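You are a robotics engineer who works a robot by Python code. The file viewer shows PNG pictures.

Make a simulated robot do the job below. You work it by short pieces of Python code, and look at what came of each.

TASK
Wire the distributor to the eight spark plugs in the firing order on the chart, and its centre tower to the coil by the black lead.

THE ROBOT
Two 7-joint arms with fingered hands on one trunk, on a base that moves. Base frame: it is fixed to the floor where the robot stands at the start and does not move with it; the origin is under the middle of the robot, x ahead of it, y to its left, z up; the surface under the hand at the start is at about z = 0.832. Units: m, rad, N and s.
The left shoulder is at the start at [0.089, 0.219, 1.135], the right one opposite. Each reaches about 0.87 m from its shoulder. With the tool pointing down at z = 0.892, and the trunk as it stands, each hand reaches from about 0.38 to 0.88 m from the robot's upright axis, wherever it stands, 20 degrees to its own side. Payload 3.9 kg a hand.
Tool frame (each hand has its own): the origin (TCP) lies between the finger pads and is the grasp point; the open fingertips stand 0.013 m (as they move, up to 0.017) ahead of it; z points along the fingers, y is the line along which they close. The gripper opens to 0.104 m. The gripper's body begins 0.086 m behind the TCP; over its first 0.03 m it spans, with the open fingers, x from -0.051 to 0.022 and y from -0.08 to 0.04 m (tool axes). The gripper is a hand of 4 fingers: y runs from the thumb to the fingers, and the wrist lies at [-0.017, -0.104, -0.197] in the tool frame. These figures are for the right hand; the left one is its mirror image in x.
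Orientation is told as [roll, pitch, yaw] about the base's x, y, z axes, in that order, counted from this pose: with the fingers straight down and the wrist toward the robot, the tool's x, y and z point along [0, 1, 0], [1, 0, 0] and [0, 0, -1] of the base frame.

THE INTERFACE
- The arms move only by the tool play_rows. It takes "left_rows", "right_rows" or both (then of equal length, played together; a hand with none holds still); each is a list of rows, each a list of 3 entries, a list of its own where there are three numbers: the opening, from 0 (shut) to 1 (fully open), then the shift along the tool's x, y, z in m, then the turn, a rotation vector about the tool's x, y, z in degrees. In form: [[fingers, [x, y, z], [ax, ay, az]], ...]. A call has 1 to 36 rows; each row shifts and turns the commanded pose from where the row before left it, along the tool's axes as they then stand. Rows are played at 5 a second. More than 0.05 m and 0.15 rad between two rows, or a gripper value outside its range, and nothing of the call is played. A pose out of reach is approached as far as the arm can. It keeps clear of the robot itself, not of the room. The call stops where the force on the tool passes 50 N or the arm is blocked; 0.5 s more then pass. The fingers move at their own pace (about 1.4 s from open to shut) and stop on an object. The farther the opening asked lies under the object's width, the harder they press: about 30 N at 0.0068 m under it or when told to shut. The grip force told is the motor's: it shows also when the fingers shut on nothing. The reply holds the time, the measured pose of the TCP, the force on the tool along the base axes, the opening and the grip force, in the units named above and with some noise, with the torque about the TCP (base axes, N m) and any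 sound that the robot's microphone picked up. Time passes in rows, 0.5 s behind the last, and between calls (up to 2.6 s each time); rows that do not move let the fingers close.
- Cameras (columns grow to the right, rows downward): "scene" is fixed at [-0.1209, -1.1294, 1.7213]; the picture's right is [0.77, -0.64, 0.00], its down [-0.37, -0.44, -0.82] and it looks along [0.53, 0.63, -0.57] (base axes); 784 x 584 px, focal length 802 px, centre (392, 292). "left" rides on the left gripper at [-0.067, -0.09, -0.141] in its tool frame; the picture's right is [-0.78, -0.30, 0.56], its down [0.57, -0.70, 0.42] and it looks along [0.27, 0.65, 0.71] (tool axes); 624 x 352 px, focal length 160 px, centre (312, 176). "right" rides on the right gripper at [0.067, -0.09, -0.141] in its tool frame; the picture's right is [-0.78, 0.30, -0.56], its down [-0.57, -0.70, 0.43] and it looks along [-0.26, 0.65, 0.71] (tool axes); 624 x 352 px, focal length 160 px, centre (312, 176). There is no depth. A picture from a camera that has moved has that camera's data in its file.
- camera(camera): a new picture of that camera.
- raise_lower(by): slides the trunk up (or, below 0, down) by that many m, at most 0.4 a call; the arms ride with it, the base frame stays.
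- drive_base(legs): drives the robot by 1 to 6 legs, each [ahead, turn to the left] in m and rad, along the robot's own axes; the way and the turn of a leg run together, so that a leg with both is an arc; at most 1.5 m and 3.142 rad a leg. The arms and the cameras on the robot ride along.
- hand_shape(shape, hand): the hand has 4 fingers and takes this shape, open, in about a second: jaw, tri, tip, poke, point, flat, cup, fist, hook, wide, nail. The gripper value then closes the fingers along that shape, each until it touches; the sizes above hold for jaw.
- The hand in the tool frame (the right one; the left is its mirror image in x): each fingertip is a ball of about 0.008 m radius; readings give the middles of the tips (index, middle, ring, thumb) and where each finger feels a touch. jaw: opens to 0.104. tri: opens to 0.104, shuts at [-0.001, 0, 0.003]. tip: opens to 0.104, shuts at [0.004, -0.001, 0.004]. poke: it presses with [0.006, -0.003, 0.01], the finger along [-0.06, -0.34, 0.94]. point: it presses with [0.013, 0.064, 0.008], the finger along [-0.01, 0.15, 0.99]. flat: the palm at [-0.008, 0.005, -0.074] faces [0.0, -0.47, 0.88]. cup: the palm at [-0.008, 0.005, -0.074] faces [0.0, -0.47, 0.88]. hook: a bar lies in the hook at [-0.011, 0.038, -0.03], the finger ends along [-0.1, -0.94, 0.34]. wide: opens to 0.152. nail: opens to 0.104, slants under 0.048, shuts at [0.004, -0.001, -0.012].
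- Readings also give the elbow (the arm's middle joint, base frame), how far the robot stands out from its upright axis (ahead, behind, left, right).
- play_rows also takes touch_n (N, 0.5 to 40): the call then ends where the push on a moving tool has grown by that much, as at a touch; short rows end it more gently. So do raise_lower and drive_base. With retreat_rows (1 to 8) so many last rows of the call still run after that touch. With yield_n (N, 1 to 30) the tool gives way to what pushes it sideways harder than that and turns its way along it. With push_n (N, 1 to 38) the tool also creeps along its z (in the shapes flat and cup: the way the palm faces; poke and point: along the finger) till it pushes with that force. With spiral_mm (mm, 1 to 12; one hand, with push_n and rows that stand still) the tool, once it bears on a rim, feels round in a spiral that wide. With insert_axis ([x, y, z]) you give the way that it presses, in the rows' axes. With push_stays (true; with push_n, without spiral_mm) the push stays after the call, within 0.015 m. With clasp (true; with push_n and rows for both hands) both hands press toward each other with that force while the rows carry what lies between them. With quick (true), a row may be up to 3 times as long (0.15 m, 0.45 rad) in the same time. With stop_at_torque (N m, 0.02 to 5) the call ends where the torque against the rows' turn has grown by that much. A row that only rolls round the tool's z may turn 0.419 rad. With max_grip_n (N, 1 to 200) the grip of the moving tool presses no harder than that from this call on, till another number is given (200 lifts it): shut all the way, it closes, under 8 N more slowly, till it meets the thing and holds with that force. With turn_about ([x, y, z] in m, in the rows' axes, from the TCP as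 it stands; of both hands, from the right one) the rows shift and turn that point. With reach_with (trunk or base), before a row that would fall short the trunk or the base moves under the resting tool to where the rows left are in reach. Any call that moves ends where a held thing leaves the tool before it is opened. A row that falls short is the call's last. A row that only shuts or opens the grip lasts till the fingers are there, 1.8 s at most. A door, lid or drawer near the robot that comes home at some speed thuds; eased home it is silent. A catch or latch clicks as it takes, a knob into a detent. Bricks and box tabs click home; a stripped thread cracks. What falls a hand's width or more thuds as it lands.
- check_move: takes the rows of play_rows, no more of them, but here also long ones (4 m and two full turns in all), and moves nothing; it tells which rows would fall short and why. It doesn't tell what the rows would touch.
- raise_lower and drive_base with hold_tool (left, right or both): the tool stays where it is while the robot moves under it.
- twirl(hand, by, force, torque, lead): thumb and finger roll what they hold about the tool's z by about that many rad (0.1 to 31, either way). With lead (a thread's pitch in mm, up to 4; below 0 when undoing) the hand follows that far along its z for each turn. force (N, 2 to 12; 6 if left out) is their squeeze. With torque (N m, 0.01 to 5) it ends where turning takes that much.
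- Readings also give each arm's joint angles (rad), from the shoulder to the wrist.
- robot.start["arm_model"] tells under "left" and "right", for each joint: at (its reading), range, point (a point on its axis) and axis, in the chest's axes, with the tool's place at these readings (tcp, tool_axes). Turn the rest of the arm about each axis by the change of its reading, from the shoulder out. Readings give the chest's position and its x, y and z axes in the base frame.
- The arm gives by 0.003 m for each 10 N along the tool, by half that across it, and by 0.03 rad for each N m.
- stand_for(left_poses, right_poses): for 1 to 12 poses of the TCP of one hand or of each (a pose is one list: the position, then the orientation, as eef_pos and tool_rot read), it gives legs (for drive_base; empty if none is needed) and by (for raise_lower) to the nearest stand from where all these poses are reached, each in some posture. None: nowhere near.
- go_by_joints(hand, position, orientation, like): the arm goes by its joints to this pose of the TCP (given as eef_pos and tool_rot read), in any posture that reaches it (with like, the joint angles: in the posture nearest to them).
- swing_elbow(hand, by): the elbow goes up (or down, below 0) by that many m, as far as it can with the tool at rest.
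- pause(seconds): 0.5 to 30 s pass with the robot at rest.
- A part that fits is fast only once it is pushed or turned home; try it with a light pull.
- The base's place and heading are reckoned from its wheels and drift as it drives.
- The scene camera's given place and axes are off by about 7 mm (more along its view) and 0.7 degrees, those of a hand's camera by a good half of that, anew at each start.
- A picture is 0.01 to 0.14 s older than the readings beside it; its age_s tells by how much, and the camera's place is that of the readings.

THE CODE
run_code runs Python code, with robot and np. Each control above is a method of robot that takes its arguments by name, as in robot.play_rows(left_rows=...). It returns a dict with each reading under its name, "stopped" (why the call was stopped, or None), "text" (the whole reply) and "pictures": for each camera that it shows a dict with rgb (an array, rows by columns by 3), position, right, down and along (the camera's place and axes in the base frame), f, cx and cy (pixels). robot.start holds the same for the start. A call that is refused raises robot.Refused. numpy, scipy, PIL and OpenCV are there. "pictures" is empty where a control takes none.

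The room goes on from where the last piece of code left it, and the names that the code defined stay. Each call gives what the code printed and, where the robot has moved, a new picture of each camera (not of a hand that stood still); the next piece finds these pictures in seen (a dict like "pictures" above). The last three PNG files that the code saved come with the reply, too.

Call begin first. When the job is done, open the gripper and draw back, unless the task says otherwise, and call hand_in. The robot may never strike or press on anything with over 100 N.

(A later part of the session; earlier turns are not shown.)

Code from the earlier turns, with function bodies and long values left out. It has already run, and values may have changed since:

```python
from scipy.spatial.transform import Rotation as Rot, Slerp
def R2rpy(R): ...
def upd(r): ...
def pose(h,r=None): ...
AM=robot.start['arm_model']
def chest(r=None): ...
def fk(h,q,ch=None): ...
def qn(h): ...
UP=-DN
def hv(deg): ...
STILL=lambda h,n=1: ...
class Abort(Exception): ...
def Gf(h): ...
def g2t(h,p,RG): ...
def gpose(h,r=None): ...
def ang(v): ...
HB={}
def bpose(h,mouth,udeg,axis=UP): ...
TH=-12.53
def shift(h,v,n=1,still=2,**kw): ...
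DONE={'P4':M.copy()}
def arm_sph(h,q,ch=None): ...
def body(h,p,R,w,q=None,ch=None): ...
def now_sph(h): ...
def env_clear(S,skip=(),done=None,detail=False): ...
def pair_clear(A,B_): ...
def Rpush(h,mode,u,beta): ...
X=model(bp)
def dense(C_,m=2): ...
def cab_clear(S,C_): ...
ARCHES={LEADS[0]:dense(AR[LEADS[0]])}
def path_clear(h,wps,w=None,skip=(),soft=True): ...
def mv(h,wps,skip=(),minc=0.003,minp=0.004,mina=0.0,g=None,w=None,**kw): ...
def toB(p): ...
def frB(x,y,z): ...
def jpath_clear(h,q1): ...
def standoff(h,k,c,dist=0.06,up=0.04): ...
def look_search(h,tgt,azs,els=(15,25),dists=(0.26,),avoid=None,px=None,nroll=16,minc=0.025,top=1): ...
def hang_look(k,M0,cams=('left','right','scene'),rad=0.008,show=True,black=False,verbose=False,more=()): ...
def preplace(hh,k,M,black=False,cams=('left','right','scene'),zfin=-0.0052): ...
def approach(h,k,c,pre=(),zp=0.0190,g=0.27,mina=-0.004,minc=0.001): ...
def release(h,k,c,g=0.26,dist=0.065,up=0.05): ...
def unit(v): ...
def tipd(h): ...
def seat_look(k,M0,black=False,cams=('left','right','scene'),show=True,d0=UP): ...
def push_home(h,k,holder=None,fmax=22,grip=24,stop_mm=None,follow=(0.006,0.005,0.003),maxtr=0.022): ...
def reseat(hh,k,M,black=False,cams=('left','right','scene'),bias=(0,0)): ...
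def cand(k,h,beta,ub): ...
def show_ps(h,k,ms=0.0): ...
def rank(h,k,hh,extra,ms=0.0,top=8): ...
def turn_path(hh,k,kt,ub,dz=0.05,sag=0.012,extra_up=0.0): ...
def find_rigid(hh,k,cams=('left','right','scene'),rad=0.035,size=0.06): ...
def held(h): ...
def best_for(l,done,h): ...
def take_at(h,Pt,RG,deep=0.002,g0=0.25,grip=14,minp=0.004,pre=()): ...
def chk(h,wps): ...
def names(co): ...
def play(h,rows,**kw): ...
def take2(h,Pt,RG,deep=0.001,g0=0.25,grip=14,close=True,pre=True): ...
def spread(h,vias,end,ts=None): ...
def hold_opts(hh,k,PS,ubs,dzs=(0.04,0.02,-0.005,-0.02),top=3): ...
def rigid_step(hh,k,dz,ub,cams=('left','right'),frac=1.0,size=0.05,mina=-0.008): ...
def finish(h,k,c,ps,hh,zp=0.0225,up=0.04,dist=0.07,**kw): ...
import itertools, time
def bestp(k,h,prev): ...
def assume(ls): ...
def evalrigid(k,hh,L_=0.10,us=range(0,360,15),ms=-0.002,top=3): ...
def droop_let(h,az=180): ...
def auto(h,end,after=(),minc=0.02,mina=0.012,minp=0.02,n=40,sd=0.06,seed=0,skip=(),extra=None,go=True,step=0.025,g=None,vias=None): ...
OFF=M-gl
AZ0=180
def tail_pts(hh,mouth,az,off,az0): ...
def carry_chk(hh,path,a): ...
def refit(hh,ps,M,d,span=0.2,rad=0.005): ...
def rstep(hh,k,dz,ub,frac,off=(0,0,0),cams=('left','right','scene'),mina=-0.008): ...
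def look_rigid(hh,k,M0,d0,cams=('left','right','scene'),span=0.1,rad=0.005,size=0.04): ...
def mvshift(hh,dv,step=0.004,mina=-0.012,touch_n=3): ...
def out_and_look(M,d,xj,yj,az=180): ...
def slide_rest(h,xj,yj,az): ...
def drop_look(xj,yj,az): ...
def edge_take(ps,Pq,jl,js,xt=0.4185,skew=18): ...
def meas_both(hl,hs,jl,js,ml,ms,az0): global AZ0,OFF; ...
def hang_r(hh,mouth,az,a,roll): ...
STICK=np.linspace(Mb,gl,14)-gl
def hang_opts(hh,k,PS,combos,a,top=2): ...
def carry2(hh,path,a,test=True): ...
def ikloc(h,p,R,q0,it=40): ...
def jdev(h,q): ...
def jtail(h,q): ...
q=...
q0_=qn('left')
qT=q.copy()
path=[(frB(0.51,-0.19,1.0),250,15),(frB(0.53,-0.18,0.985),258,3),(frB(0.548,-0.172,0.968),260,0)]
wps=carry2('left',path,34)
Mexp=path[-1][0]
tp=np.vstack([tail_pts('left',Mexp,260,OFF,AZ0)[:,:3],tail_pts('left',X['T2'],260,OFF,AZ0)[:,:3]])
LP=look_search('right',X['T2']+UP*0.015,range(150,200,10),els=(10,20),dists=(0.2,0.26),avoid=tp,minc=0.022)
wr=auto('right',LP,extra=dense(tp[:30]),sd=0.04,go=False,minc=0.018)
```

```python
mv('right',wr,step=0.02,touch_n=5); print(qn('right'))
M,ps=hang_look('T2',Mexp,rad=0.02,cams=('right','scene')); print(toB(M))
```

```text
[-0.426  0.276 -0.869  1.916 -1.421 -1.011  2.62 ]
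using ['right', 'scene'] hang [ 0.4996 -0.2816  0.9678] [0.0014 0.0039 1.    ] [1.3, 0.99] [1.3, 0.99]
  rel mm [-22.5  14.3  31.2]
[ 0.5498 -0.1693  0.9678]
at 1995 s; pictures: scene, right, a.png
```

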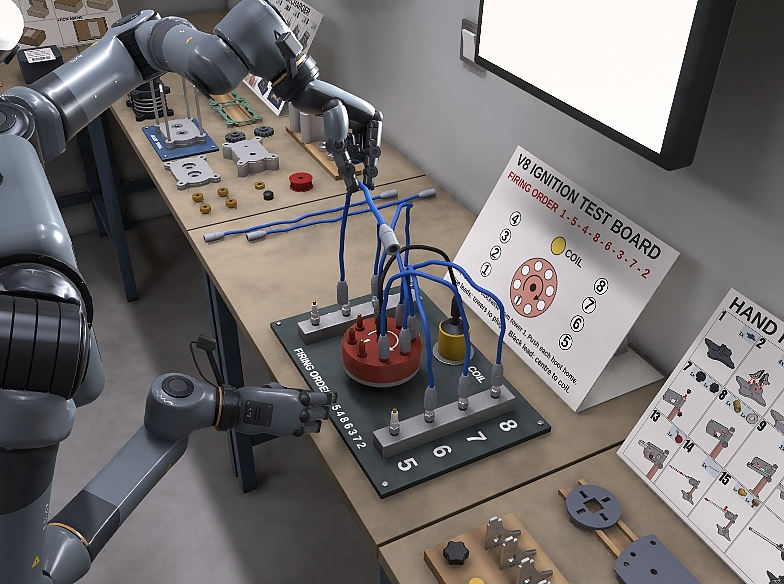

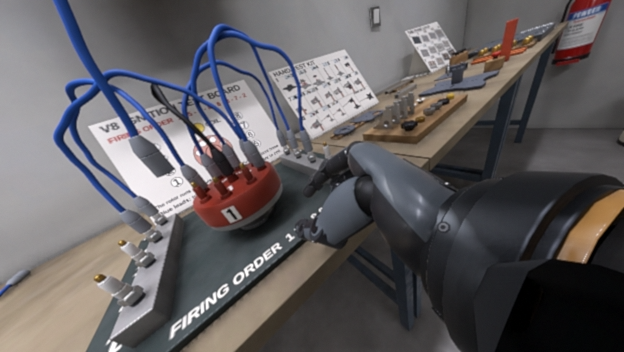

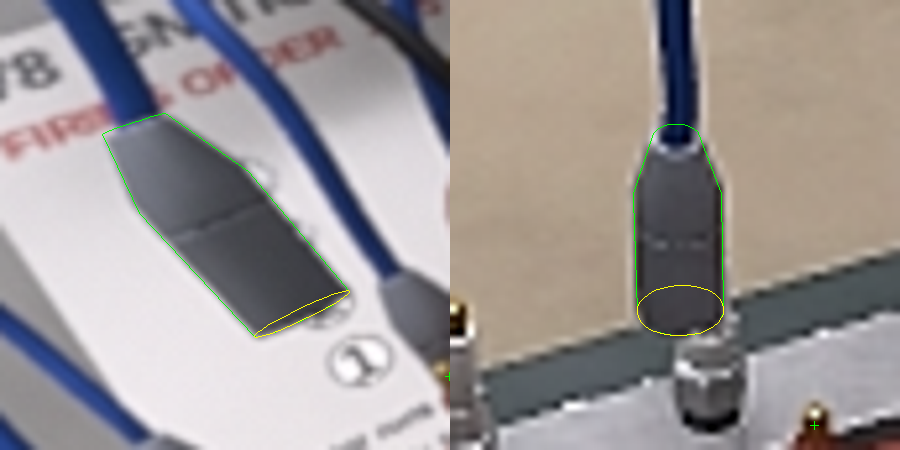

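```python
def hang_on(k,M,cams=('right','scene')):
    tg=X[k]+UP*0.014; shift('left',tg-M,12,8); held('left')
    M,ps=hang_look(k,tg,rad=0.008,cams=cams,show=False)
    M=preplace('left',k,M,cams=cams)
    M,d,ps=seat_look(k,M,cams=cams,show=True)
    if np.linalg.norm((M-X[k])[:2])>0.0016 or M[2]-X[k][2]>-0.0035: M,d,ps=reseat('left',k,M,cams=cams)
    return M,d,ps
M,d,ps=hang_on('T2',M)
gl=gpose('left')[0]; tp=dense(tail_pts('left',M,260,M-gl,260)[7:,:3]); stick=dense(gl+Rot.from_euler('z',260-AZ0,degrees=True).apply(STICK))
cs=rank('right','T2','left',[tp,stick],ms=0.002)
```

```text
using ['right', 'scene'] hang [ 0.5208 -0.2951  0.9505] [0.0022 0.004  1.    ] [1.04, 0.89] [1.04, 0.89]
  rel mm [-1.3  0.7 14. ]
using ['right', 'scene'] hang [ 0.5221 -0.296   0.9447] [-0.0003  0.005   1.    ] [1.04, 0.79] [1.04, 0.81]
  rel mm [ 0.1 -0.2  8.2]
using ['right', 'scene'] hang [ 0.5225 -0.2971  0.932 ] [ 0.0008 -0.0006  1.    ] [1.0, 0.62] [1.01, 0.68]
  rel mm [ 0.5 -1.2 -4.5]
mouth rel [ 0.7 -1.1 -4.5] top rel [ 0.8 -1.2 37.5] [1.0, 0.62] ['right', 'scene']
25 180 mg 0.31 ar 16 env 11 pair 32 own 22
33 180 mg 0.44 ar 17 env 8 pair 40 own 25
33 190 mg 0.4 ar 12 env 7 pair 43 own 24
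25 170 mg 0.33 ar 21 env 7 pair 29 own 22
42 180 mg 0.45 ar 18 env 6 pair 46 own 27
42 190 mg 0.53 ar 13 env 5 pair 46 own 27
33 170 mg 0.36 ar 22 env 5 pair 38 own 25
25 190 mg 0.23 ar 11 env 6 pair 34 own 20
at 2003 s; pictures: scene, left, a.png
```

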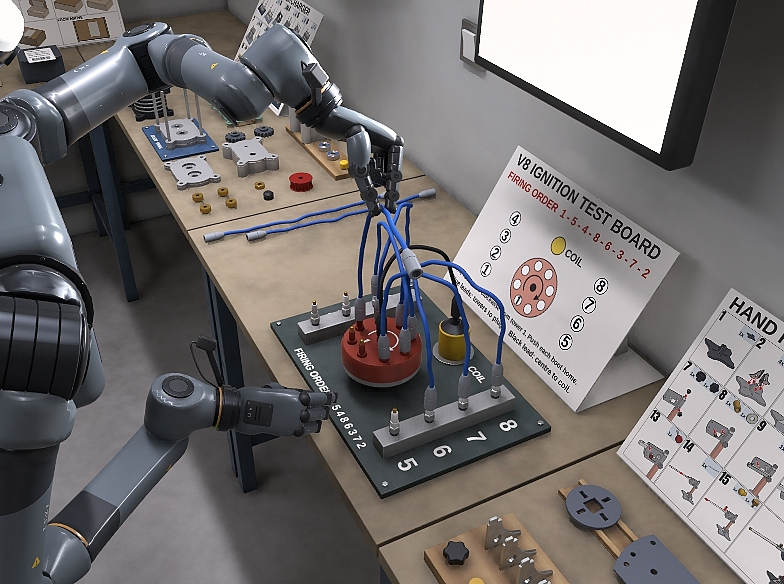

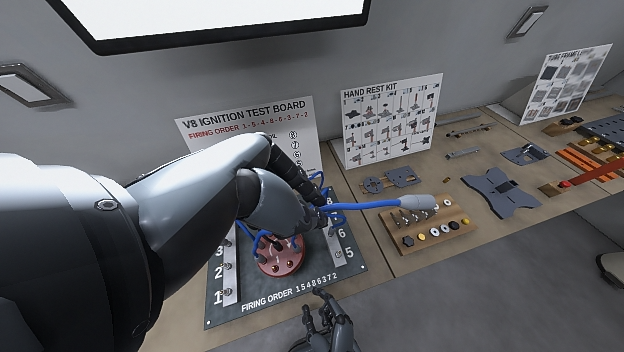

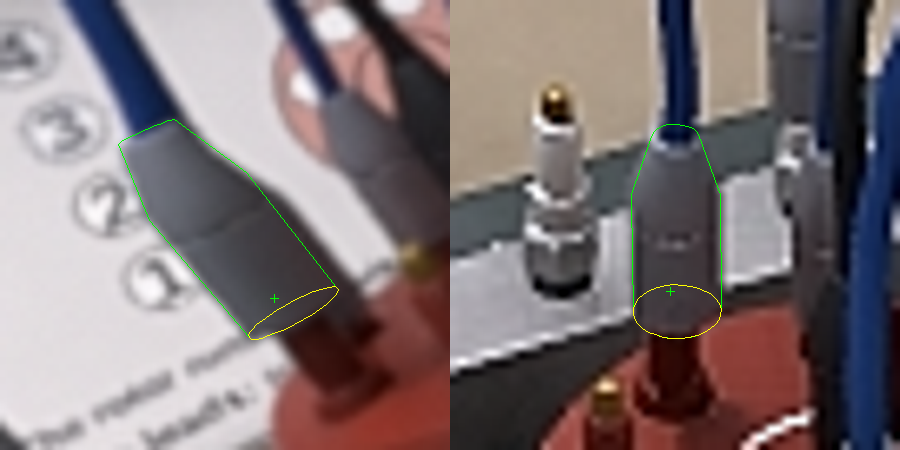

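```python
c2=dict(cand('T2','right',33,180)); c2['beta']=31
so2=standoff('right','T2',c2,0.08,0.045); fin=g2t('right',X['T2']+UP*0.006,Rpush('right','up',180+TH,31))
auto('right',so2,after=[fin],extra=np.vstack([tp,stick]),sd=0.03,minc=0.015,mina=0.012,vias=[frB(0.46,-0.24,0.96)]); print(qn('right'))
ps=approach('right','T2',c2,zp=0.0232); print(qn('right'),tipd('left'))
```

```text
[(0.0551, 'board', 0.0869, -0.06, 0.0711, 'xx'), (0.0548, 'board', 0.0869, -0.06, 0.0711, 'xx'), (0.0544, 'board', 0.0869, -0.06, 0.0711, 'xx'), (0.0544, 'board', 0.0869, -0.06, 0.0711, 'xx')]
Traceback (most recent call last):
  File "code323", line 3, in <module>
    auto('right',so2,after=[fin],extra=np.vstack([tp,stick]),sd=0.03,minc=0.015,mina=0.012,vias=[frB(0.46,-0.24,0.96)]); print(qn('right'))
    ~~~~^^^^^^^^^^^^^^^^^^^^^^^^^^^^^^^^^^^^^^^^^^^^^^^^^^^^^^^^^^^^^^^^^^^^^^^^^^^^^^^^^^^^^^^^^^^^^^^^^^^^^^^^^^^^^^^
  File "code278", line 17, in auto
    print(sorted(cands,key=lambda p:-min(p[0],p[2],p[4]))[:4]); raise Abort('no way')
                                                                ^^^^^^^^^^^^^^^^^^^^^
Abort: no way
at 2003 s; pictures: scene
```

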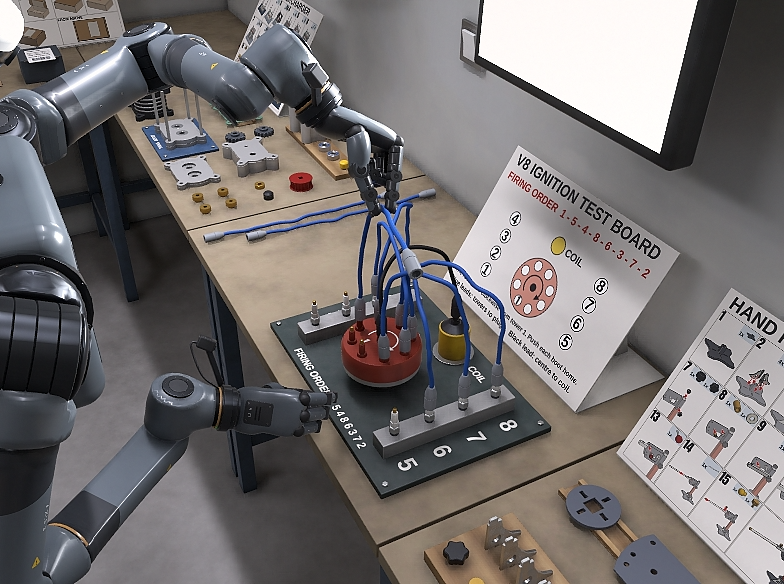

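```python
print(c2['q'].round(2),qn('right')); print(chk('right',[so2,fin]).split('\n')[0][:250])
for cc in cs: print(cc['beta'],cc['ub'],cc['q'].round(2))
so2=standoff('right','T2',c2,0.10,0.05)
q,e,mg=ikloc('right',so2[0],so2[1],c2['q']); print(q.round(2),e,mg)
ARCHES['xx','xx']=np.vstack([tp,stick]); print(jpath_clear('right',q)); ARCHES.pop(('xx','xx'));
```

```text
[ 1.86  0.18 -1.92  1.62  1.56 -1.57 -2.54] [-0.426  0.276 -0.869  1.92  -1.419 -1.011  2.616]
right hand would fall short: row 7, 8, 9, 10 (row 7: the arm would meet the robot's body; short by 0.007 m and 0.052 rad; another posture of the arm reaches the last pose; with reach_with the robot looks for a place from which the rows are in reach)
25 180 [ 1.82  0.2  -1.87  1.55  1.63 -1.61 -2.69]
33 180 [ 1.86  0.18 -1.92  1.62  1.56 -1.57 -2.54]
33 190 [ 1.89  0.23 -1.96  1.75  1.45 -1.49 -2.6 ]
25 170 [ 1.79  0.14 -1.83  1.42  1.71 -1.67 -2.62]
42 180 [ 1.88  0.14 -1.98  1.68  1.47 -1.56 -2.36]
42 190 [ 1.91  0.2  -2.03  1.81  1.34 -1.48 -2.41]
33 170 [ 1.83  0.12 -1.89  1.49  1.66 -1.64 -2.47]
25 190 [ 1.86  0.25 -1.91  1.67  1.54 -1.53 -2.77]
25 160 [ 1.76  0.09 -1.8   1.28  1.79 -1.74 -2.54]
52 180 [ 1.82  0.11 -2.    1.7   1.31 -1.64 -2.19]
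42 200 [ 1.93  0.27 -2.08  1.92  1.19 -1.39 -2.46]
42 170 [ 1.81  0.09 -1.92  1.53  1.55 -1.67 -2.32]
33 160 [ 1.78  0.06 -1.85  1.33  1.73 -1.72 -2.41]
33 200 [ 1.92  0.29 -2.02  1.86  1.33 -1.39 -2.66]
[ 1.97  0.28 -1.78  1.96  1.71 -1.66 -2.34] 3.582477621967606e-16 0.3449466568382509
(-0.004, 'cap', 0.023, 0.05, [[0.46, -0.27, 0.88], [0.5, -0.14, 0.9], [0.48, -0.07, 0.92], [0.47, -0.08, 0.94], [0.47, -0.18, 0.99]])
at 2003 s; pictures: scene
```

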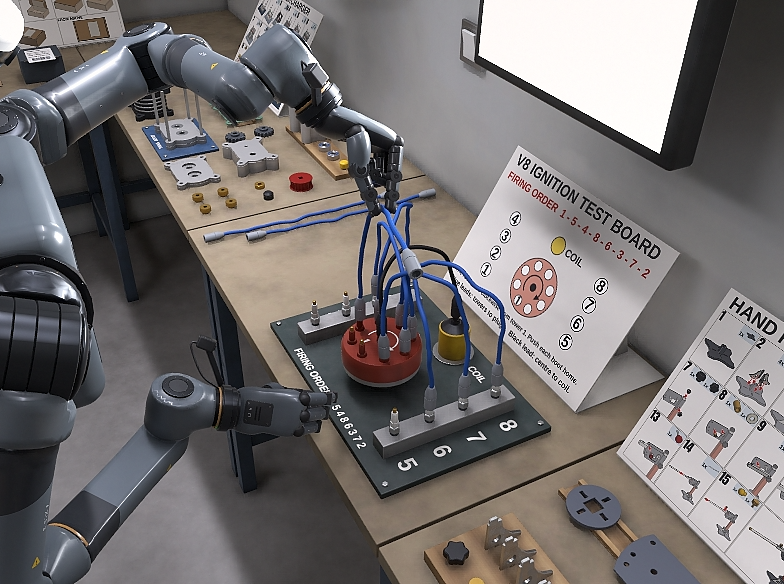

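```python
def self_clear(h,S,nsk=0):
    c,Rc=chest(); L=(S[:,:3]-c)@Rc   # chest axes as columns
    dx=np.maximum(np.abs(L[:,0]-0.0)-0.15,0); dy=np.maximum(np.abs(L[:,1])-0.14,0); dz=np.maximum(L[:,2]-0.35,0)
    return float((np.sqrt(dx**2+dy**2+dz**2)-S[:,3]).min())
def qcost(h,q,oth,extra):
    p_,R_=fk(h,q)[:2]; Sh=body(h,p_,R_,0.035); S=np.vstack([Sh,arm_sph(h,q)])
    return min(env_clear(S)[0],pair_clear(S,oth),min(cab_clear(S,C_) for C_ in list(ARCHES.values())+extra)+0.01,self_clear(h,Sh)-0.02)
def jplan(h,goals,extra=(),n=150,seed=0,sd=0.6,want=0.04):
    rg_=np.random.default_rng(seed); oth=now_sph('left' if h=='right' else 'right'); q0_=qn(h); m=AM[h]; extra=list(extra); best=(-1,None)
    def seg(a,b,bound,ends):
        w=1; nst=int(max(4,np.abs(b-a).max()/0.2))
        for t in rg_.permutation(np.arange(1,nst)/nst):
            w=min(w,qcost(h,a+(b-a)*t,oth,extra)+(0.03*max(0,1-6*t) if ends[0] else 0)+(0.03*max(0,1-6*(1-t)) if ends[1] else 0))
            if w<bound: break
        return w
    for i in range(n):
        g=goals[i%len(goals)]; t=rg_.uniform(0.3,0.7); v=np.clip(q0_+(g-q0_)*t+(rg_.normal(0,sd,7) if i>=len(goals) else 0),m['lo']+0.15,m['hi']-0.15)
        w=qcost(h,v,oth,extra)
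        if w>best[0]: w=min(w,seg(q0_,v,best[0],(1,0)))
        if w>best[0]: w=min(w,seg(v,g,best[0],(0,1)))
        if w>best[0]: best=(w,[q0_,v,g])
        if best[0]>want: break
    print('clear',round(best[0],3),i,[x.round(2).tolist() for x in best[1][1:]])
    for a,b in zip(best[1],best[1][1:]): print([toB(fk(h,a+(b-a)*t)[0]).round(2).tolist() for t in (0.25,0.5,0.75,1)])
    return best
print(chest()[1].round(2))
stage=g2t('right',frB(0.455,-0.24,1.0),Rpush('right','up',185+TH,33))
qA=ikloc('right',*stage,q)[0]; qB=qA.copy(); qB[4]-=np.pi; qB[5]*=-1; qB[6]+=np.pi; qB=ikloc('right',*stage,qB)[0]; print(qA.round(2),qB.round(2),toB(fk('right',qA)[2]).round(2))
t0=time.time(); bj=jplan('right',[qA,qB],extra=[np.vstack([tp,stick])],n=200,want=0.05); print(time.time()-t0)
```

```text
[[ 0.98  0.21  0.  ]
 [-0.21  0.98  0.  ]
 [-0.    0.    1.  ]]
[ 2.03  0.49 -1.84  2.28  1.61 -1.61 -2.28] [ 2.01  0.45 -1.84  1.9  -1.55  1.62  0.51] [[ 0.11 -0.38  1.23]
 [ 0.13 -0.44  1.26]
 [ 0.2  -0.44  1.3 ]
 [ 0.39 -0.42  1.38]
 [ 0.37 -0.33  1.31]
 [ 0.34 -0.14  1.17]
 [ 0.36 -0.17  1.13]]
clear 0.019 199 [[1.42, 0.16, -1.63, 1.59, -2.71, 0.75, 0.62], [2.01, 0.45, -1.84, 1.9, -1.55, 1.62, 0.51]]
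[[0.45, -0.05, 1.02], [0.34, 0.09, 1.03], [0.32, 0.11, 0.94], [0.45, 0.08, 0.91]]
[[0.47, 0.01, 0.91], [0.48, -0.07, 0.92], [0.48, -0.16, 0.95], [0.45, -0.24, 1.0]]
2.2909061908721924
at 2003 s; pictures: none, as the robot has not moved
```

```python
def jplan2(h,goal,extra=(),nv=3,iters=900,seed=0,want=0.055,q0_=None):
    rg_=np.random.default_rng(seed); oth=now_sph('left' if h=='right' else 'right'); q0_=qn(h) if q0_ is None else q0_; m=AM[h]; extra=list(extra)
    c0=qcost(h,q0_,oth,extra); c1=qcost(h,goal,oth,extra)
    def seg(a,b):
        nst=int(max(3,np.abs(b-a).max()/0.18)); cs_=[]
        for t in np.arange(0,nst+1)/nst:
            q=a+(b-a)*t; lim=min(want,c0+0.04*np.abs(q-q0_).max(),c1+0.04*np.abs(q-goal).max()); cs_.append(max(0,lim-qcost(h,q,oth,extra)))
        cs_=np.array(cs_); return (cs_**2).sum()*1e3+0.002*np.linalg.norm(b-a),cs_.max()
    P=[q0_+(goal-q0_)*t for t in np.linspace(0,1,nv+2)]; Cs=[seg(a,b) for a,b in zip(P,P[1:])]; t0=time.time()
    for it in range(iters):
        i=rg_.integers(1,nv+1); v=np.clip(P[i]+rg_.normal(0,rg_.choice([0.08,0.2,0.45]),7),m['lo']+0.15,m['hi']-0.15)
        a=seg(P[i-1],v)
        if a[0]>Cs[i-1][0]+Cs[i][0]: continue
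        b=seg(v,P[i+1])
        if a[0]+b[0]<Cs[i-1][0]+Cs[i][0]: P[i]=v; Cs[i-1]=a; Cs[i]=b
        if max(c[1] for c in Cs)<0.002 or time.time()-t0>20: break
    print('start/goal',round(c0,3),round(c1,3),'short',round(max(c[1] for c in Cs),3),it,[x.round(2).tolist() for x in P[1:]])
    for a,b in zip(P,P[1:]): print([toB(fk(h,a+(b-a)*t)[0]).round(2).tolist() for t in (0.33,0.66,1)])
    return max(c[1] for c in Cs),P
exo=[np.vstack([tp,stick])]
JA=jplan2('right',qA,exo); JB=jplan2('right',qB,exo)
```

```text
start/goal -0.008 0.061 short 0 43 [[0.24, 0.29, -1.22, 2.03, -0.63, -1.17, 1.67], [0.72, 0.7, -1.18, 2.36, -0.03, -0.56, -0.27], [1.41, 0.43, -1.6, 2.19, 0.85, -1.46, -1.06], [2.03, 0.49, -1.84, 2.28, 1.61, -1.61, -2.28]]
[[0.48, -0.21, 0.91], [0.48, -0.14, 0.93], [0.46, -0.08, 0.95]]
[[0.46, -0.07, 0.99], [0.47, -0.07, 1.04], [0.45, -0.06, 1.11]]
[[0.45, -0.05, 1.05], [0.44, -0.06, 1.0], [0.45, -0.11, 0.96]]
[[0.45, -0.14, 0.97], [0.45, -0.19, 0.98], [0.45, -0.24, 1.0]]
start/goal -0.008 0.021 short 0.0 21 [[0.18, 0.32, -1.11, 1.91, -1.45, -0.35, 2.09], [0.95, 0.72, -1.33, 1.86, -1.36, 0.33, 1.35], [1.38, 0.53, -1.58, 1.8, -1.45, 1.22, 1.23], [2.01, 0.45, -1.84, 1.9, -1.55, 1.62, 0.51]]
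[[0.48, -0.17, 0.94], [0.46, -0.08, 1.0], [0.41, -0.01, 1.04]]
[[0.39, 0.01, 1.02], [0.4, -0.01, 0.98], [0.43, -0.05, 0.97]]
[[0.38, -0.06, 0.93], [0.36, -0.1, 0.9], [0.35, -0.16, 0.89]]
[[0.38, -0.18, 0.92], [0.41, -0.21, 0.95], [0.45, -0.24, 1.0]]
at 2003 s; pictures: none, as the robot has not moved
```

```python
def jreport(h,P,extra=()):
    oth=now_sph('left' if h=='right' else 'right')
    for a,b in zip(P,P[1:]):
        e=(1,''); pc=1; ac=1; sc_=1
        for t in np.linspace(0,1,15):
            q=a+(b-a)*t; p_,R_=fk(h,q)[:2]; Sh=body(h,p_,R_,0.035); S=np.vstack([Sh,arm_sph(h,q)])
            e=min(e,env_clear(S)); pc=min(pc,pair_clear(S,oth)); ac=min([ac]+[cab_clear(S,C_) for C_ in list(ARCHES.values())+list(extra)]); sc_=min(sc_,self_clear(h,Sh))
        print('env',round(e[0],3),e[1],'pair',round(pc,3),'arch',round(ac,3),'self',round(sc_,3))
jreport('right',JA[1],exo); print(); jreport('right',JB[1],exo)
```

```text
env 0.013 cap pair 0.173 arch 0.062 self 0.012
env 0.063 P1 pair 0.101 arch 0.095 self 0.063
env 0.099 P1 pair 0.101 arch 0.047 self 0.092
env 0.083 cap pair 0.061 arch 0.047 self 0.092

env 0.026 cap pair 0.165 arch 0.068 self 0.012
env 0.085 P1 pair 0.131 arch 0.086 self 0.042
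env 0.085 P1 pair 0.07 arch 0.044 self 0.086
env 0.089 table pair 0.021 arch 0.042 self 0.086
at 2003 s; pictures: none, as the robot has not moved
```

```python
p_,R_=pose('right'); w_=[(frB(0.44,-0.19,0.95),R_)]; print(path_clear('right',w_),chk('right',w_).split('\n')[0][:100])
mv('right',w_,step=0.02,touch_n=5); print(qn('right'))
_sc=self_clear
def self_clear(h,S,nsk=0): return _sc(h,S)+0.05
JA=jplan2('right',qA,exo,want=0.06); jreport('right',JA[1],exo)
```

```text
(0.0482, 'board', 0.1934, 0.42, 0.1028, 'T7') every row is in reach
[-0.368  0.08  -1.077  1.939 -1.461 -1.216  2.407]
start/goal 0.023 0.061 short 0 7 [[0.23, 0.18, -1.27, 2.02, -0.69, -1.31, 1.23], [0.83, 0.28, -1.46, 2.11, 0.07, -1.41, 0.06], [1.54, 0.28, -1.76, 2.0, 0.68, -0.9, -1.02], [2.03, 0.49, -1.84, 2.28, 1.61, -1.61, -2.28]]
[[0.45, -0.15, 0.96], [0.45, -0.11, 0.96], [0.44, -0.08, 0.96]]
[[0.43, -0.06, 0.96], [0.42, -0.05, 0.95], [0.41, -0.06, 0.95]]
[[0.41, -0.02, 0.95], [0.41, 0.0, 0.94], [0.42, 0.01, 0.94]]
[[0.45, -0.06, 0.94], [0.46, -0.15, 0.96], [0.45, -0.24, 1.0]]
env 0.074 cap pair 0.155 arch 0.094 self 0.043
env 0.086 P1 pair 0.124 arch 0.124 self 0.089
env 0.088 table pair 0.079 arch 0.05 self 0.099
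env 0.073 cap pair 0.061 arch 0.053 self 0.14
at 2008 s; pictures: scene, right
```

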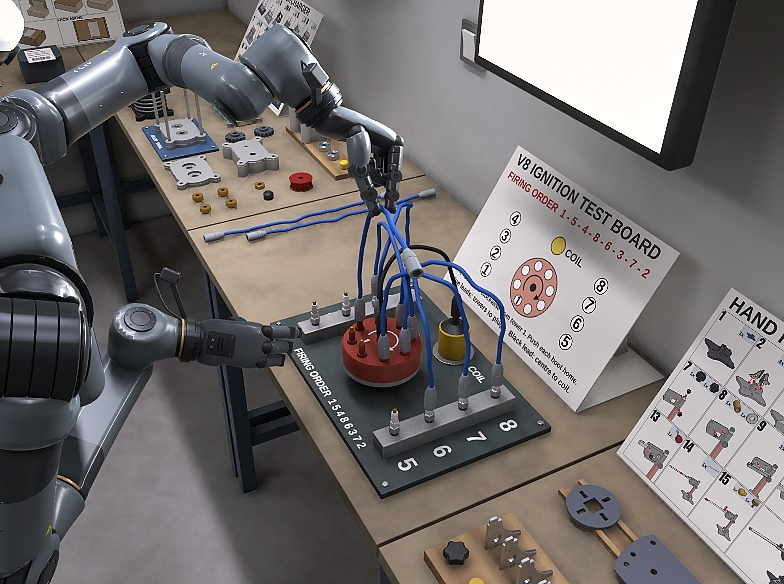

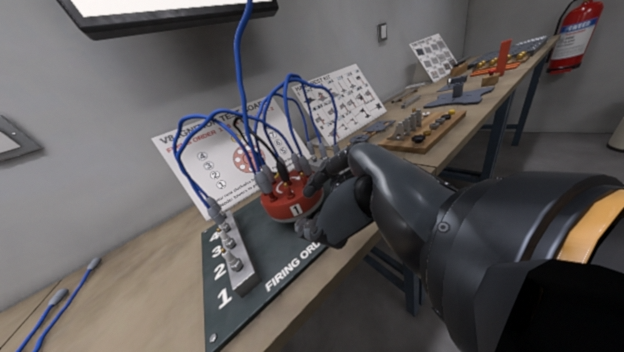

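```python
def jrun(h,P,mx=0.7):
    for a,b in zip(P,P[1:]):
        n=int(np.ceil(np.abs(b-a).max()/mx))
        for t in np.arange(1,n+1)/n:
            qq=a+(b-a)*t; p_,R_=fk(h,qq)[:2]
            r=upd(robot.go_by_joints(hand=h,position=[float(x) for x in p_],orientation=[float(x) for x in R2rpy(R_)],like=[float(x) for x in qq])); dq=np.abs(qn(h)-qq).max()
            if r['stopped'] or dq>0.45 or r.get('heard'): print(r['stopped'],r.get('heard'),qn(h).round(2),qq.round(2)); raise Abort('joint step')
    print('at',qn(h).round(2),toB(gpose(h)[0]))
jrun('right',JA[1])
so2=standoff('right','T2',c2,0.08,0.045); print(chk('right',[so2,fin]).split('\n')[0][:200],path_clear('right',[so2]))
M,d,ps=seat_look('T2',M,cams=('left','right','scene'))
```

```text
at [ 2.01  0.49 -1.83  2.29  1.6  -1.62 -2.28] [ 0.4551 -0.2388  1.0037]
every row is in reach (0.057, 'T1', 0.0185, 0.3, 0.0888, 'T7')
mouth rel [-0.6 -0.8 -3.9] top rel [-0.3 -1.2 38.1] [0.59, 1.0, 0.65] ['left', 'right', 'scene']
at 2020 s; pictures: scene, right, a.png
```

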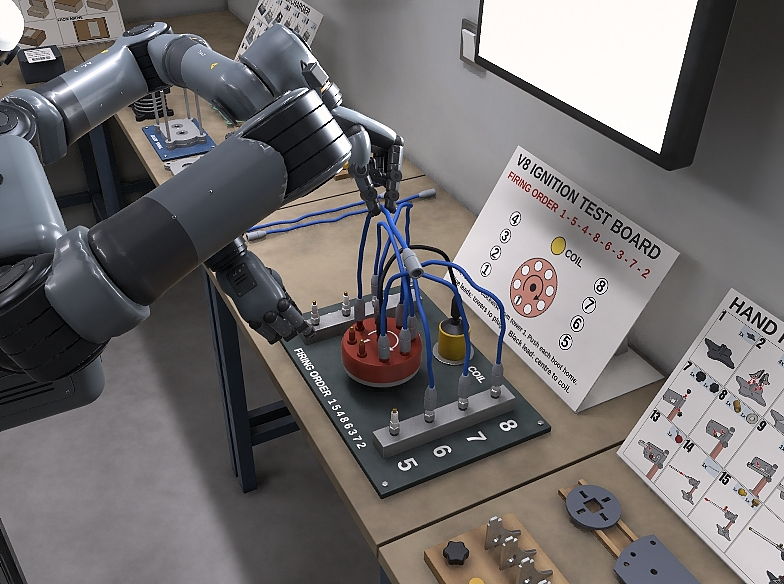

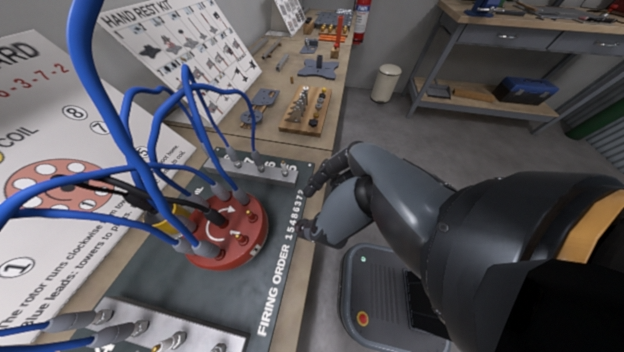

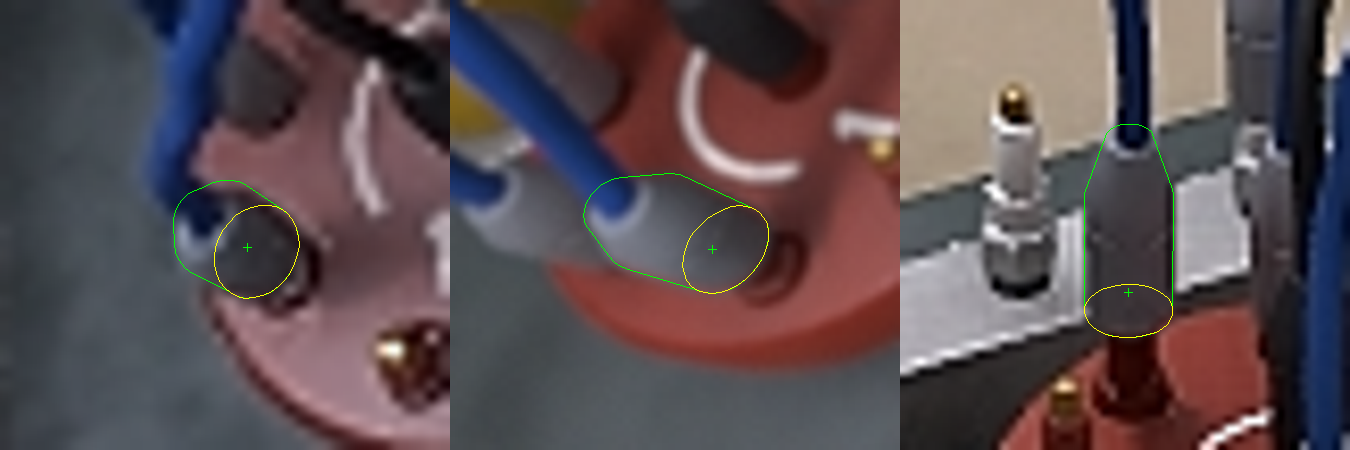

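```python
ps=approach('right','T2',c2,pre=[standoff('right','T2',c2,0.085,0.04)],zp=0.0235); print(qn('right'),tipd('left'),pair_clear(now_sph('left'),now_sph('right')))
```

```text
right no anchor 1
pinch rel [ 2.   1.  23.9] [ 2.   1.  23.9] None
[ 1.874  0.23  -1.876  1.637  1.59  -1.604 -2.594] 0.0206 0.032283531580458255
at 2029 s; pictures: scene, right, a.png
```

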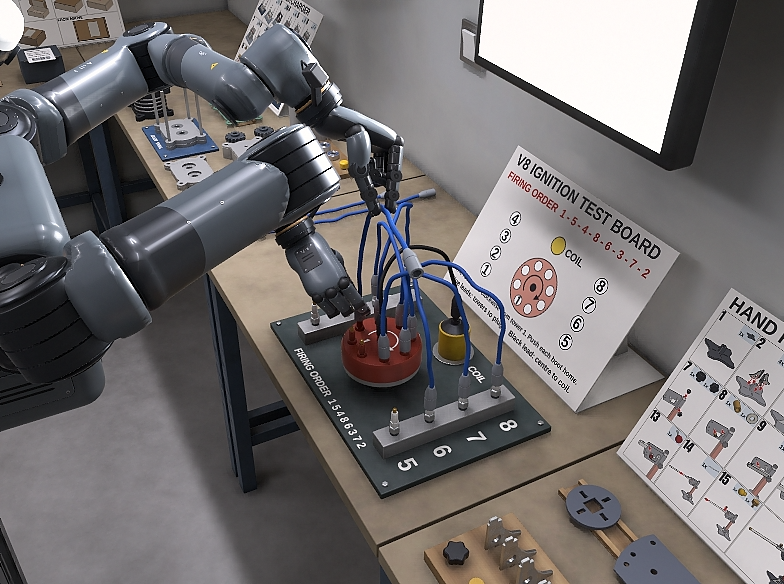

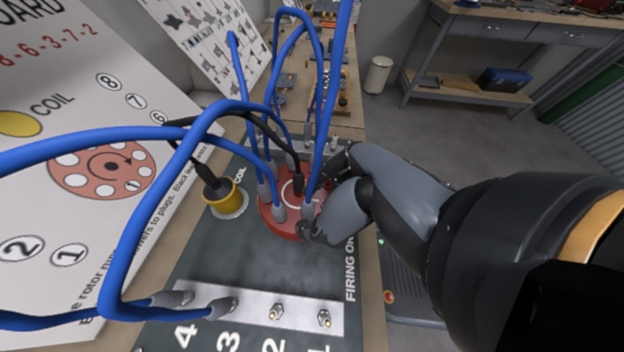

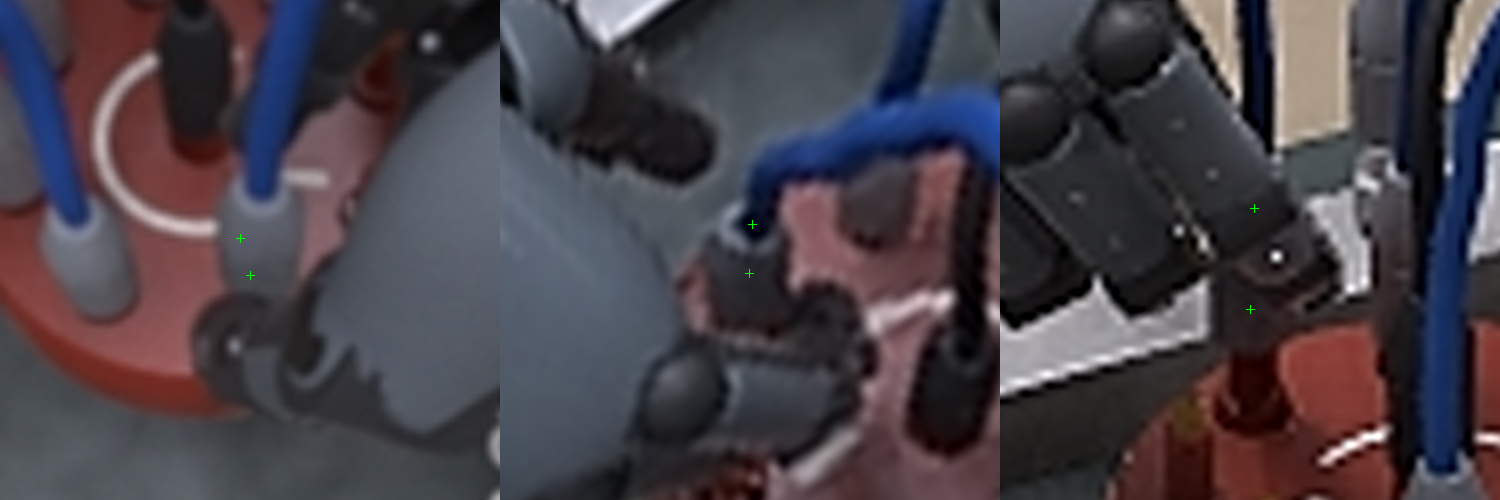

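```python
def finish2(h,k,c,hh,dv,up=0.04,dist=0.07,**kw):
    if np.linalg.norm(dv)>0.0005: shift(h,dv,2,3)
    sn=push_home(h,k,hh,**kw)
    if hh: print('holder tipd',tipd(hh))
    if not sn: return sn,None
    release(h,k,c,dist=dist,up=up); DONE[k]=X[k]-UP*0.019
    M,d,ps=seat_look(k,X[k]-UP*0.018)
    return sn,ps
sn,ps=finish2('right','T2',c2,'left',hv(180+TH)*0.003-UP*0.0003,up=0.025,dist=0.07)
```

```text
closed 0.0125 [[0.0075, 0.0063, 0.0041], None, None, [0.0018, -0.0105, 0.0032]] [-0.03, -0.2, 0.37]
1.8mm/0N(0,-0)w11.7, 4.5mm/4N(-0,-0)w11.7, 7.8mm/4N(-0,-0)w11.7, 7.1mm/4N(-0,-1)w11.7, 8.6mm/5N(-0,-1)w11.7, 9.0mm/7N(-1,-1)w11.7, 10.3mm/10N(-1,-0)w11.8, 10.7mm/11N(-1,-1)w11.8, 10.8mm/14N(-1,1)w11.9, 10.9mm/15N(-0,-0)w11.9, 15.6mm/12N(0,-1)w11.7 snap, 15.7mm/13N(-0,-1)w11.7, 16.0mm/14N(1,0)w11.7, 14.0mm/17N(1,0)w11.7
F [ 1.16  0.26 16.54] drift [ -0.7  -1.9 -14. ] touch [[0.0068, 0.0061, 0.0039], None, None, [0.0023, -0.0099, 0.0031]]
snap True unloaded [-0.01 -0.56  1.28]
holder tipd 0.0206
mouth rel [ -0.   -0.1 -18.8] top rel [-0.7  1.2 23.2] [0.56, 0.99, 0.6] ['left', 'right', 'scene']
at 2059 s; pictures: scene, right, left, a.png
```

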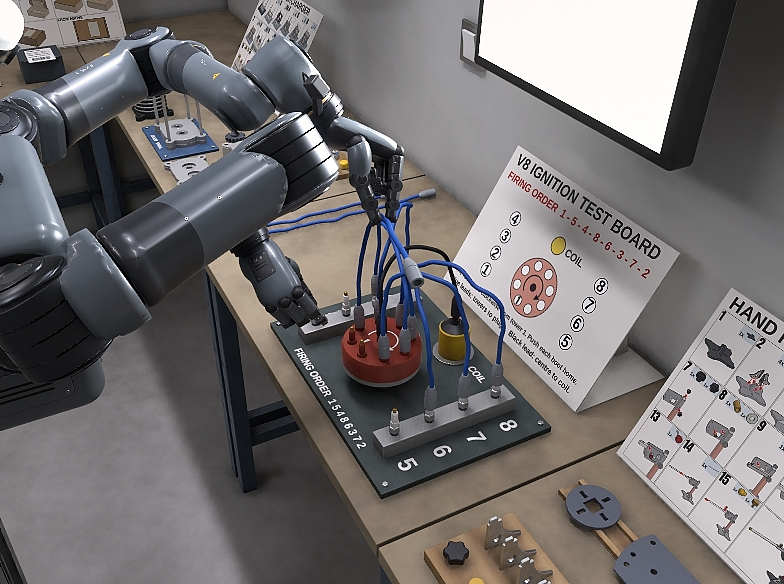

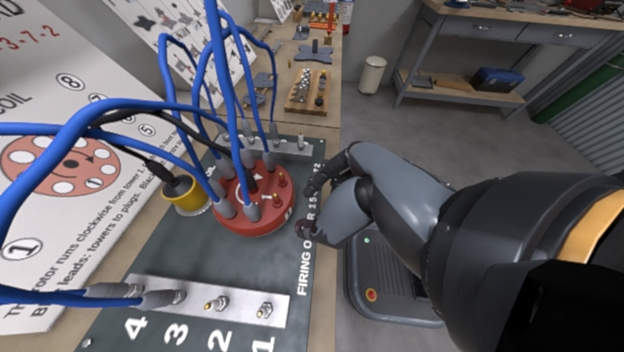

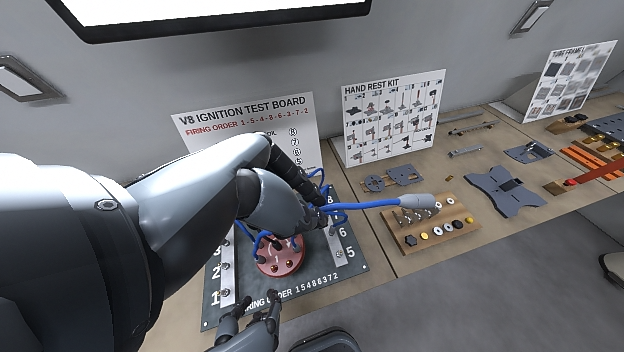

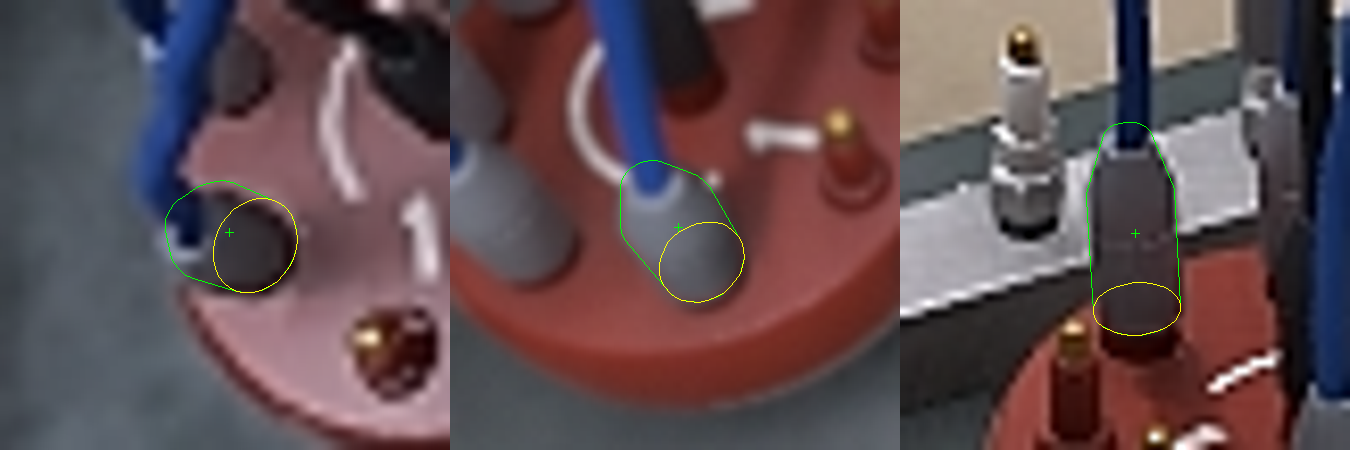

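```python
D_real=dict(DONE)
mv('right',[stage],step=0.015,touch_n=5); print(qn('right'))
Pb=[qn('right')]+JA[1][::-1][1:]; jreport('right',Pb,exo)
jrun('right',Pb)
dt=unit(np.array([0.83,0.22,-0.52])); HB['left']=(Gf('left')[0]-dt*0.137,dt)
PS5=show_ps('right','P5',0.006)
hold_opts('left','P5',PS5,range(120,200,15),top=4)
```

```text
[ 2.005  0.494 -1.824  2.283  1.604 -1.628 -2.285]
env 0.074 cap pair 0.056 arch 0.053 self 0.14
env 0.089 table pair 0.078 arch 0.049 self 0.099
env 0.086 P1 pair 0.124 arch 0.123 self 0.089
env 0.074 cap pair 0.154 arch 0.093 self 0.043
at [-0.37  0.07 -1.08  1.94 -1.46 -1.21  2.4 ] [ 0.4443 -0.1842  0.9531]
P5 right [(25, 180, 10, 40, 0.4), (25, 220, 38, 32, 0.4), (25, 230, 34, 29, 0.4), (25, 240, 28, 25, 0.3), (33, 170, 20, 39, 0.4), (33, 180, 33, 39, 0.3), (33, 210, 42, 36, 0.4), (33, 220, 38, 32, 0.4), (33, 230, 34, 29, 0.3), (42, 150, 15, 33, 0.4), (42, 160, 30, 37, 0.4), (42, 170, 44, 39, 0.4), (42, 200, 46, 39, 0.4), (42, 210, 42, 36, 0.4)]
120 mg 0.92 arch [(32, 'T7'), (25, 'T7'), (22, 'T7'), (22, 'T7')] env 66 T2 [(52, 270, 47, 17, 13), (42, 270, 30, 14, 13), (52, 260, 46, 22, 18), (52, 230, 24, 34, 28)]
135 mg 0.71 arch [(38, 'T5'), (33, 'T5'), (33, 'T5'), (33, 'T5')] env 87 T7 [(52, 270, 45, 17, 13), (42, 270, 22, 14, 13), (52, 260, 39, 22, 18), (52, 250, 29, 27, 22)]
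150 mg 0.52 arch [(40, 'T5'), (36, 'T5'), (36, 'T5'), (36, 'T5')] env 94 T7 [(52, 270, 34, 17, 13), (52, 260, 24, 22, 18), (52, 280, 42, 10, 9), (42, 280, 18, 6, 8)]
165 mg 0.45 arch [(43, 'T5'), (39, 'T5'), (39, 'T5'), (39, 'T5')] env 96 P6 [(52, 270, 18, 17, 13), (52, 280, 29, 10, 9), (52, 260, 5, 22, 18), (42, 280, 1, 6, 8)]
180 mg 0.5 arch [(46, 'T5'), (42, 'T5'), (40, 'T5'), (40, 'T5')] env 97 P6 [(52, 280, 12, 10, 9), (52, 270, 0, 17, 13), (52, 260, -10, 22, 18), (42, 280, -18, 6, 8)]
195 mg 0.6 arch [(47, 'T5'), (41, 'T5'), (37, 'T5'), (37, 'T5')] env 95 P6 [(52, 130, 1, 5, 26), (52, 280, -5, 10, 9), (42, 140, -8, 1, 29), (52, 140, -11, 22, 29)]
at 2074 s; pictures: scene, right
```

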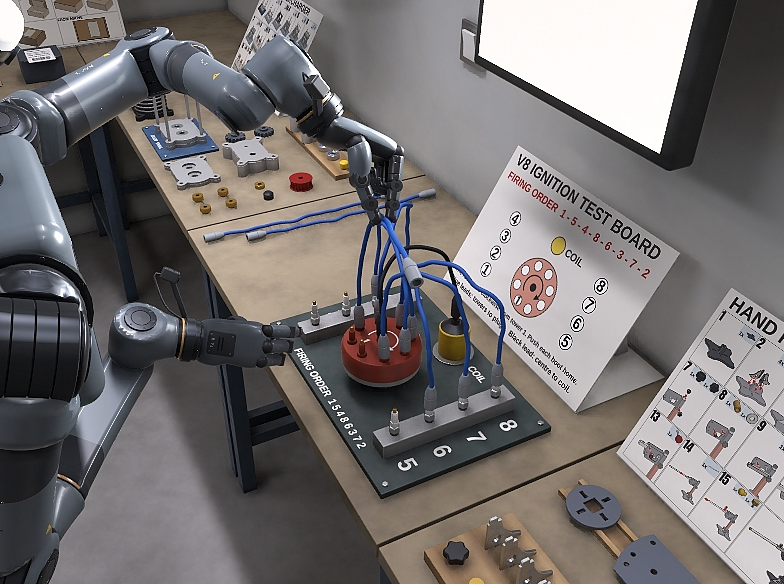

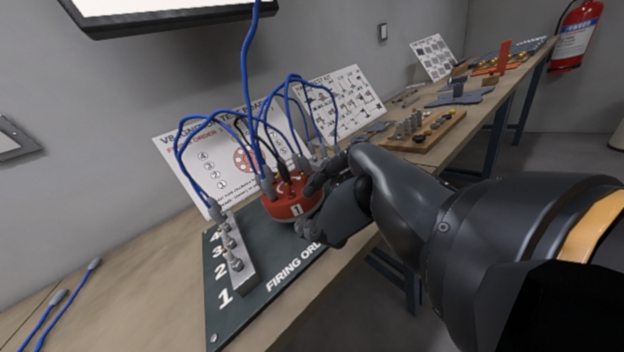

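```python
c5=cand('P5','right',52,270); print(c5['q'].round(2))
gl=gpose('left')[0]; stick=dense(gl+Rot.from_euler('z',260-AZ0,degrees=True).apply(STICK))
so5=standoff('right','P5',c5,0.13,0.05); fin=g2t('right',X['P5']+UP*0.006,Rpush('right','up',270+TH,52))
auto('right',so5,after=[fin],extra=stick,sd=0.025,minc=0.02,mina=0.025,vias=[frB(0.47,-0.33,0.95),frB(0.51,-0.45,0.96)],n=60); print(qn('right'))
UB=150; wps=turn_path('left','P5','T2',UB,dz=0.04,sag=0.01,extra_up=0.0)
```

```text
[-0.1   0.93 -0.36  2.18  0.91 -0.69  1.15]
auto 0 (0.0271, 'rightstuff', 0.1913, 0.06, 0.0712, 'T5')
[ 0.456  1.787 -1.182  1.995  0.216  0.269  2.337]
0.0 [ 0.552 -0.31   1.186] span 0.263 mouth [ 0.525 -0.445  1.191] other 0.13 arch 0.09 env 0.218
0.25 [ 0.547 -0.327  1.16 ] span 0.251 mouth [ 0.482 -0.441  1.121] other 0.105 arch 0.072 env 0.197
0.5 [ 0.543 -0.342  1.134] span 0.242 mouth [ 0.47  -0.419  1.047] other 0.109 arch 0.061 env 0.149
0.75 [ 0.54  -0.358  1.108] span 0.236 mouth [ 0.491 -0.392  0.985] other 0.099 arch 0.054 env 0.079
1.0 [ 0.538 -0.373  1.084] span 0.234 mouth [ 0.538 -0.373  0.947] other 0.113 arch 0.04 env 0.027
(0.1428, 'T7', 0.1551, 0.27, 0.041, 'T5') every row is in reach
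at 2088 s; pictures: scene, right
```

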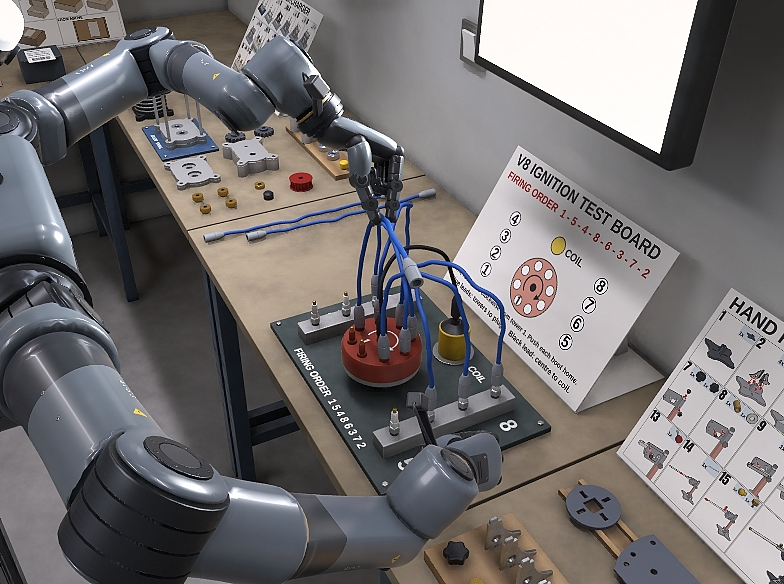

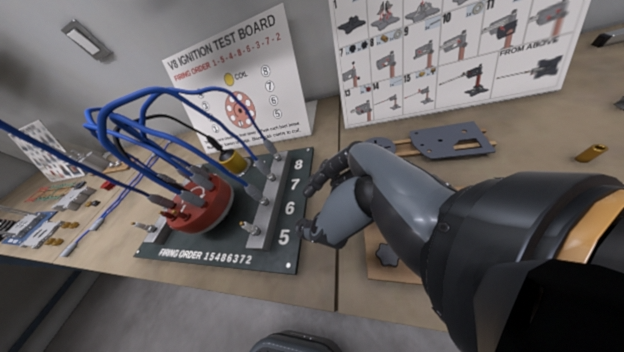

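```python
play('left',STILL('left',2),max_grip_n=18)
wps[-1]=bpose('left',X['P5']+UP*0.04+hv(190+TH)*0.01,UB+TH)
r=mv('left',wps,step=0.008,astep=0.05,touch_n=3.5); held('left'); print(tipd('left'),r['left_mean force'],qn('left'))
M,d,ps=find_rigid('left','P5'); M,d,ps=look_rigid('left','P5',M,d,span=0.2,size=0.06)
```

```text
0.0211 [-0.2, 0.5, -1.53] [ 1.328  0.866 -1.564  2.077 -0.258 -0.319  0.672]
[1.2, 1.13, 1.17] ['left', 'right', 'scene']
mouth [ 0.42   -0.4846  0.9491] axis [0.1602 0.0079 0.9871] in tool [-0.1229 -0.0216  0.0697] [ 0.9015  0.1312 -0.4125]
rel mm [-24.3  -6.2  42.5] tilt 9.2
[1.31, 1.17, 1.2]
mouth [ 0.4199 -0.4846  0.9492] axis [0.1622 0.0038 0.9867] in tool [-0.1229 -0.0217  0.0696] [ 0.9029  0.1333 -0.4087]
rel [-24.4  -6.2  42.6] tilt 9.3 toward 14 tipd 0.0211
at 2101 s; pictures: scene, left, a.png
```

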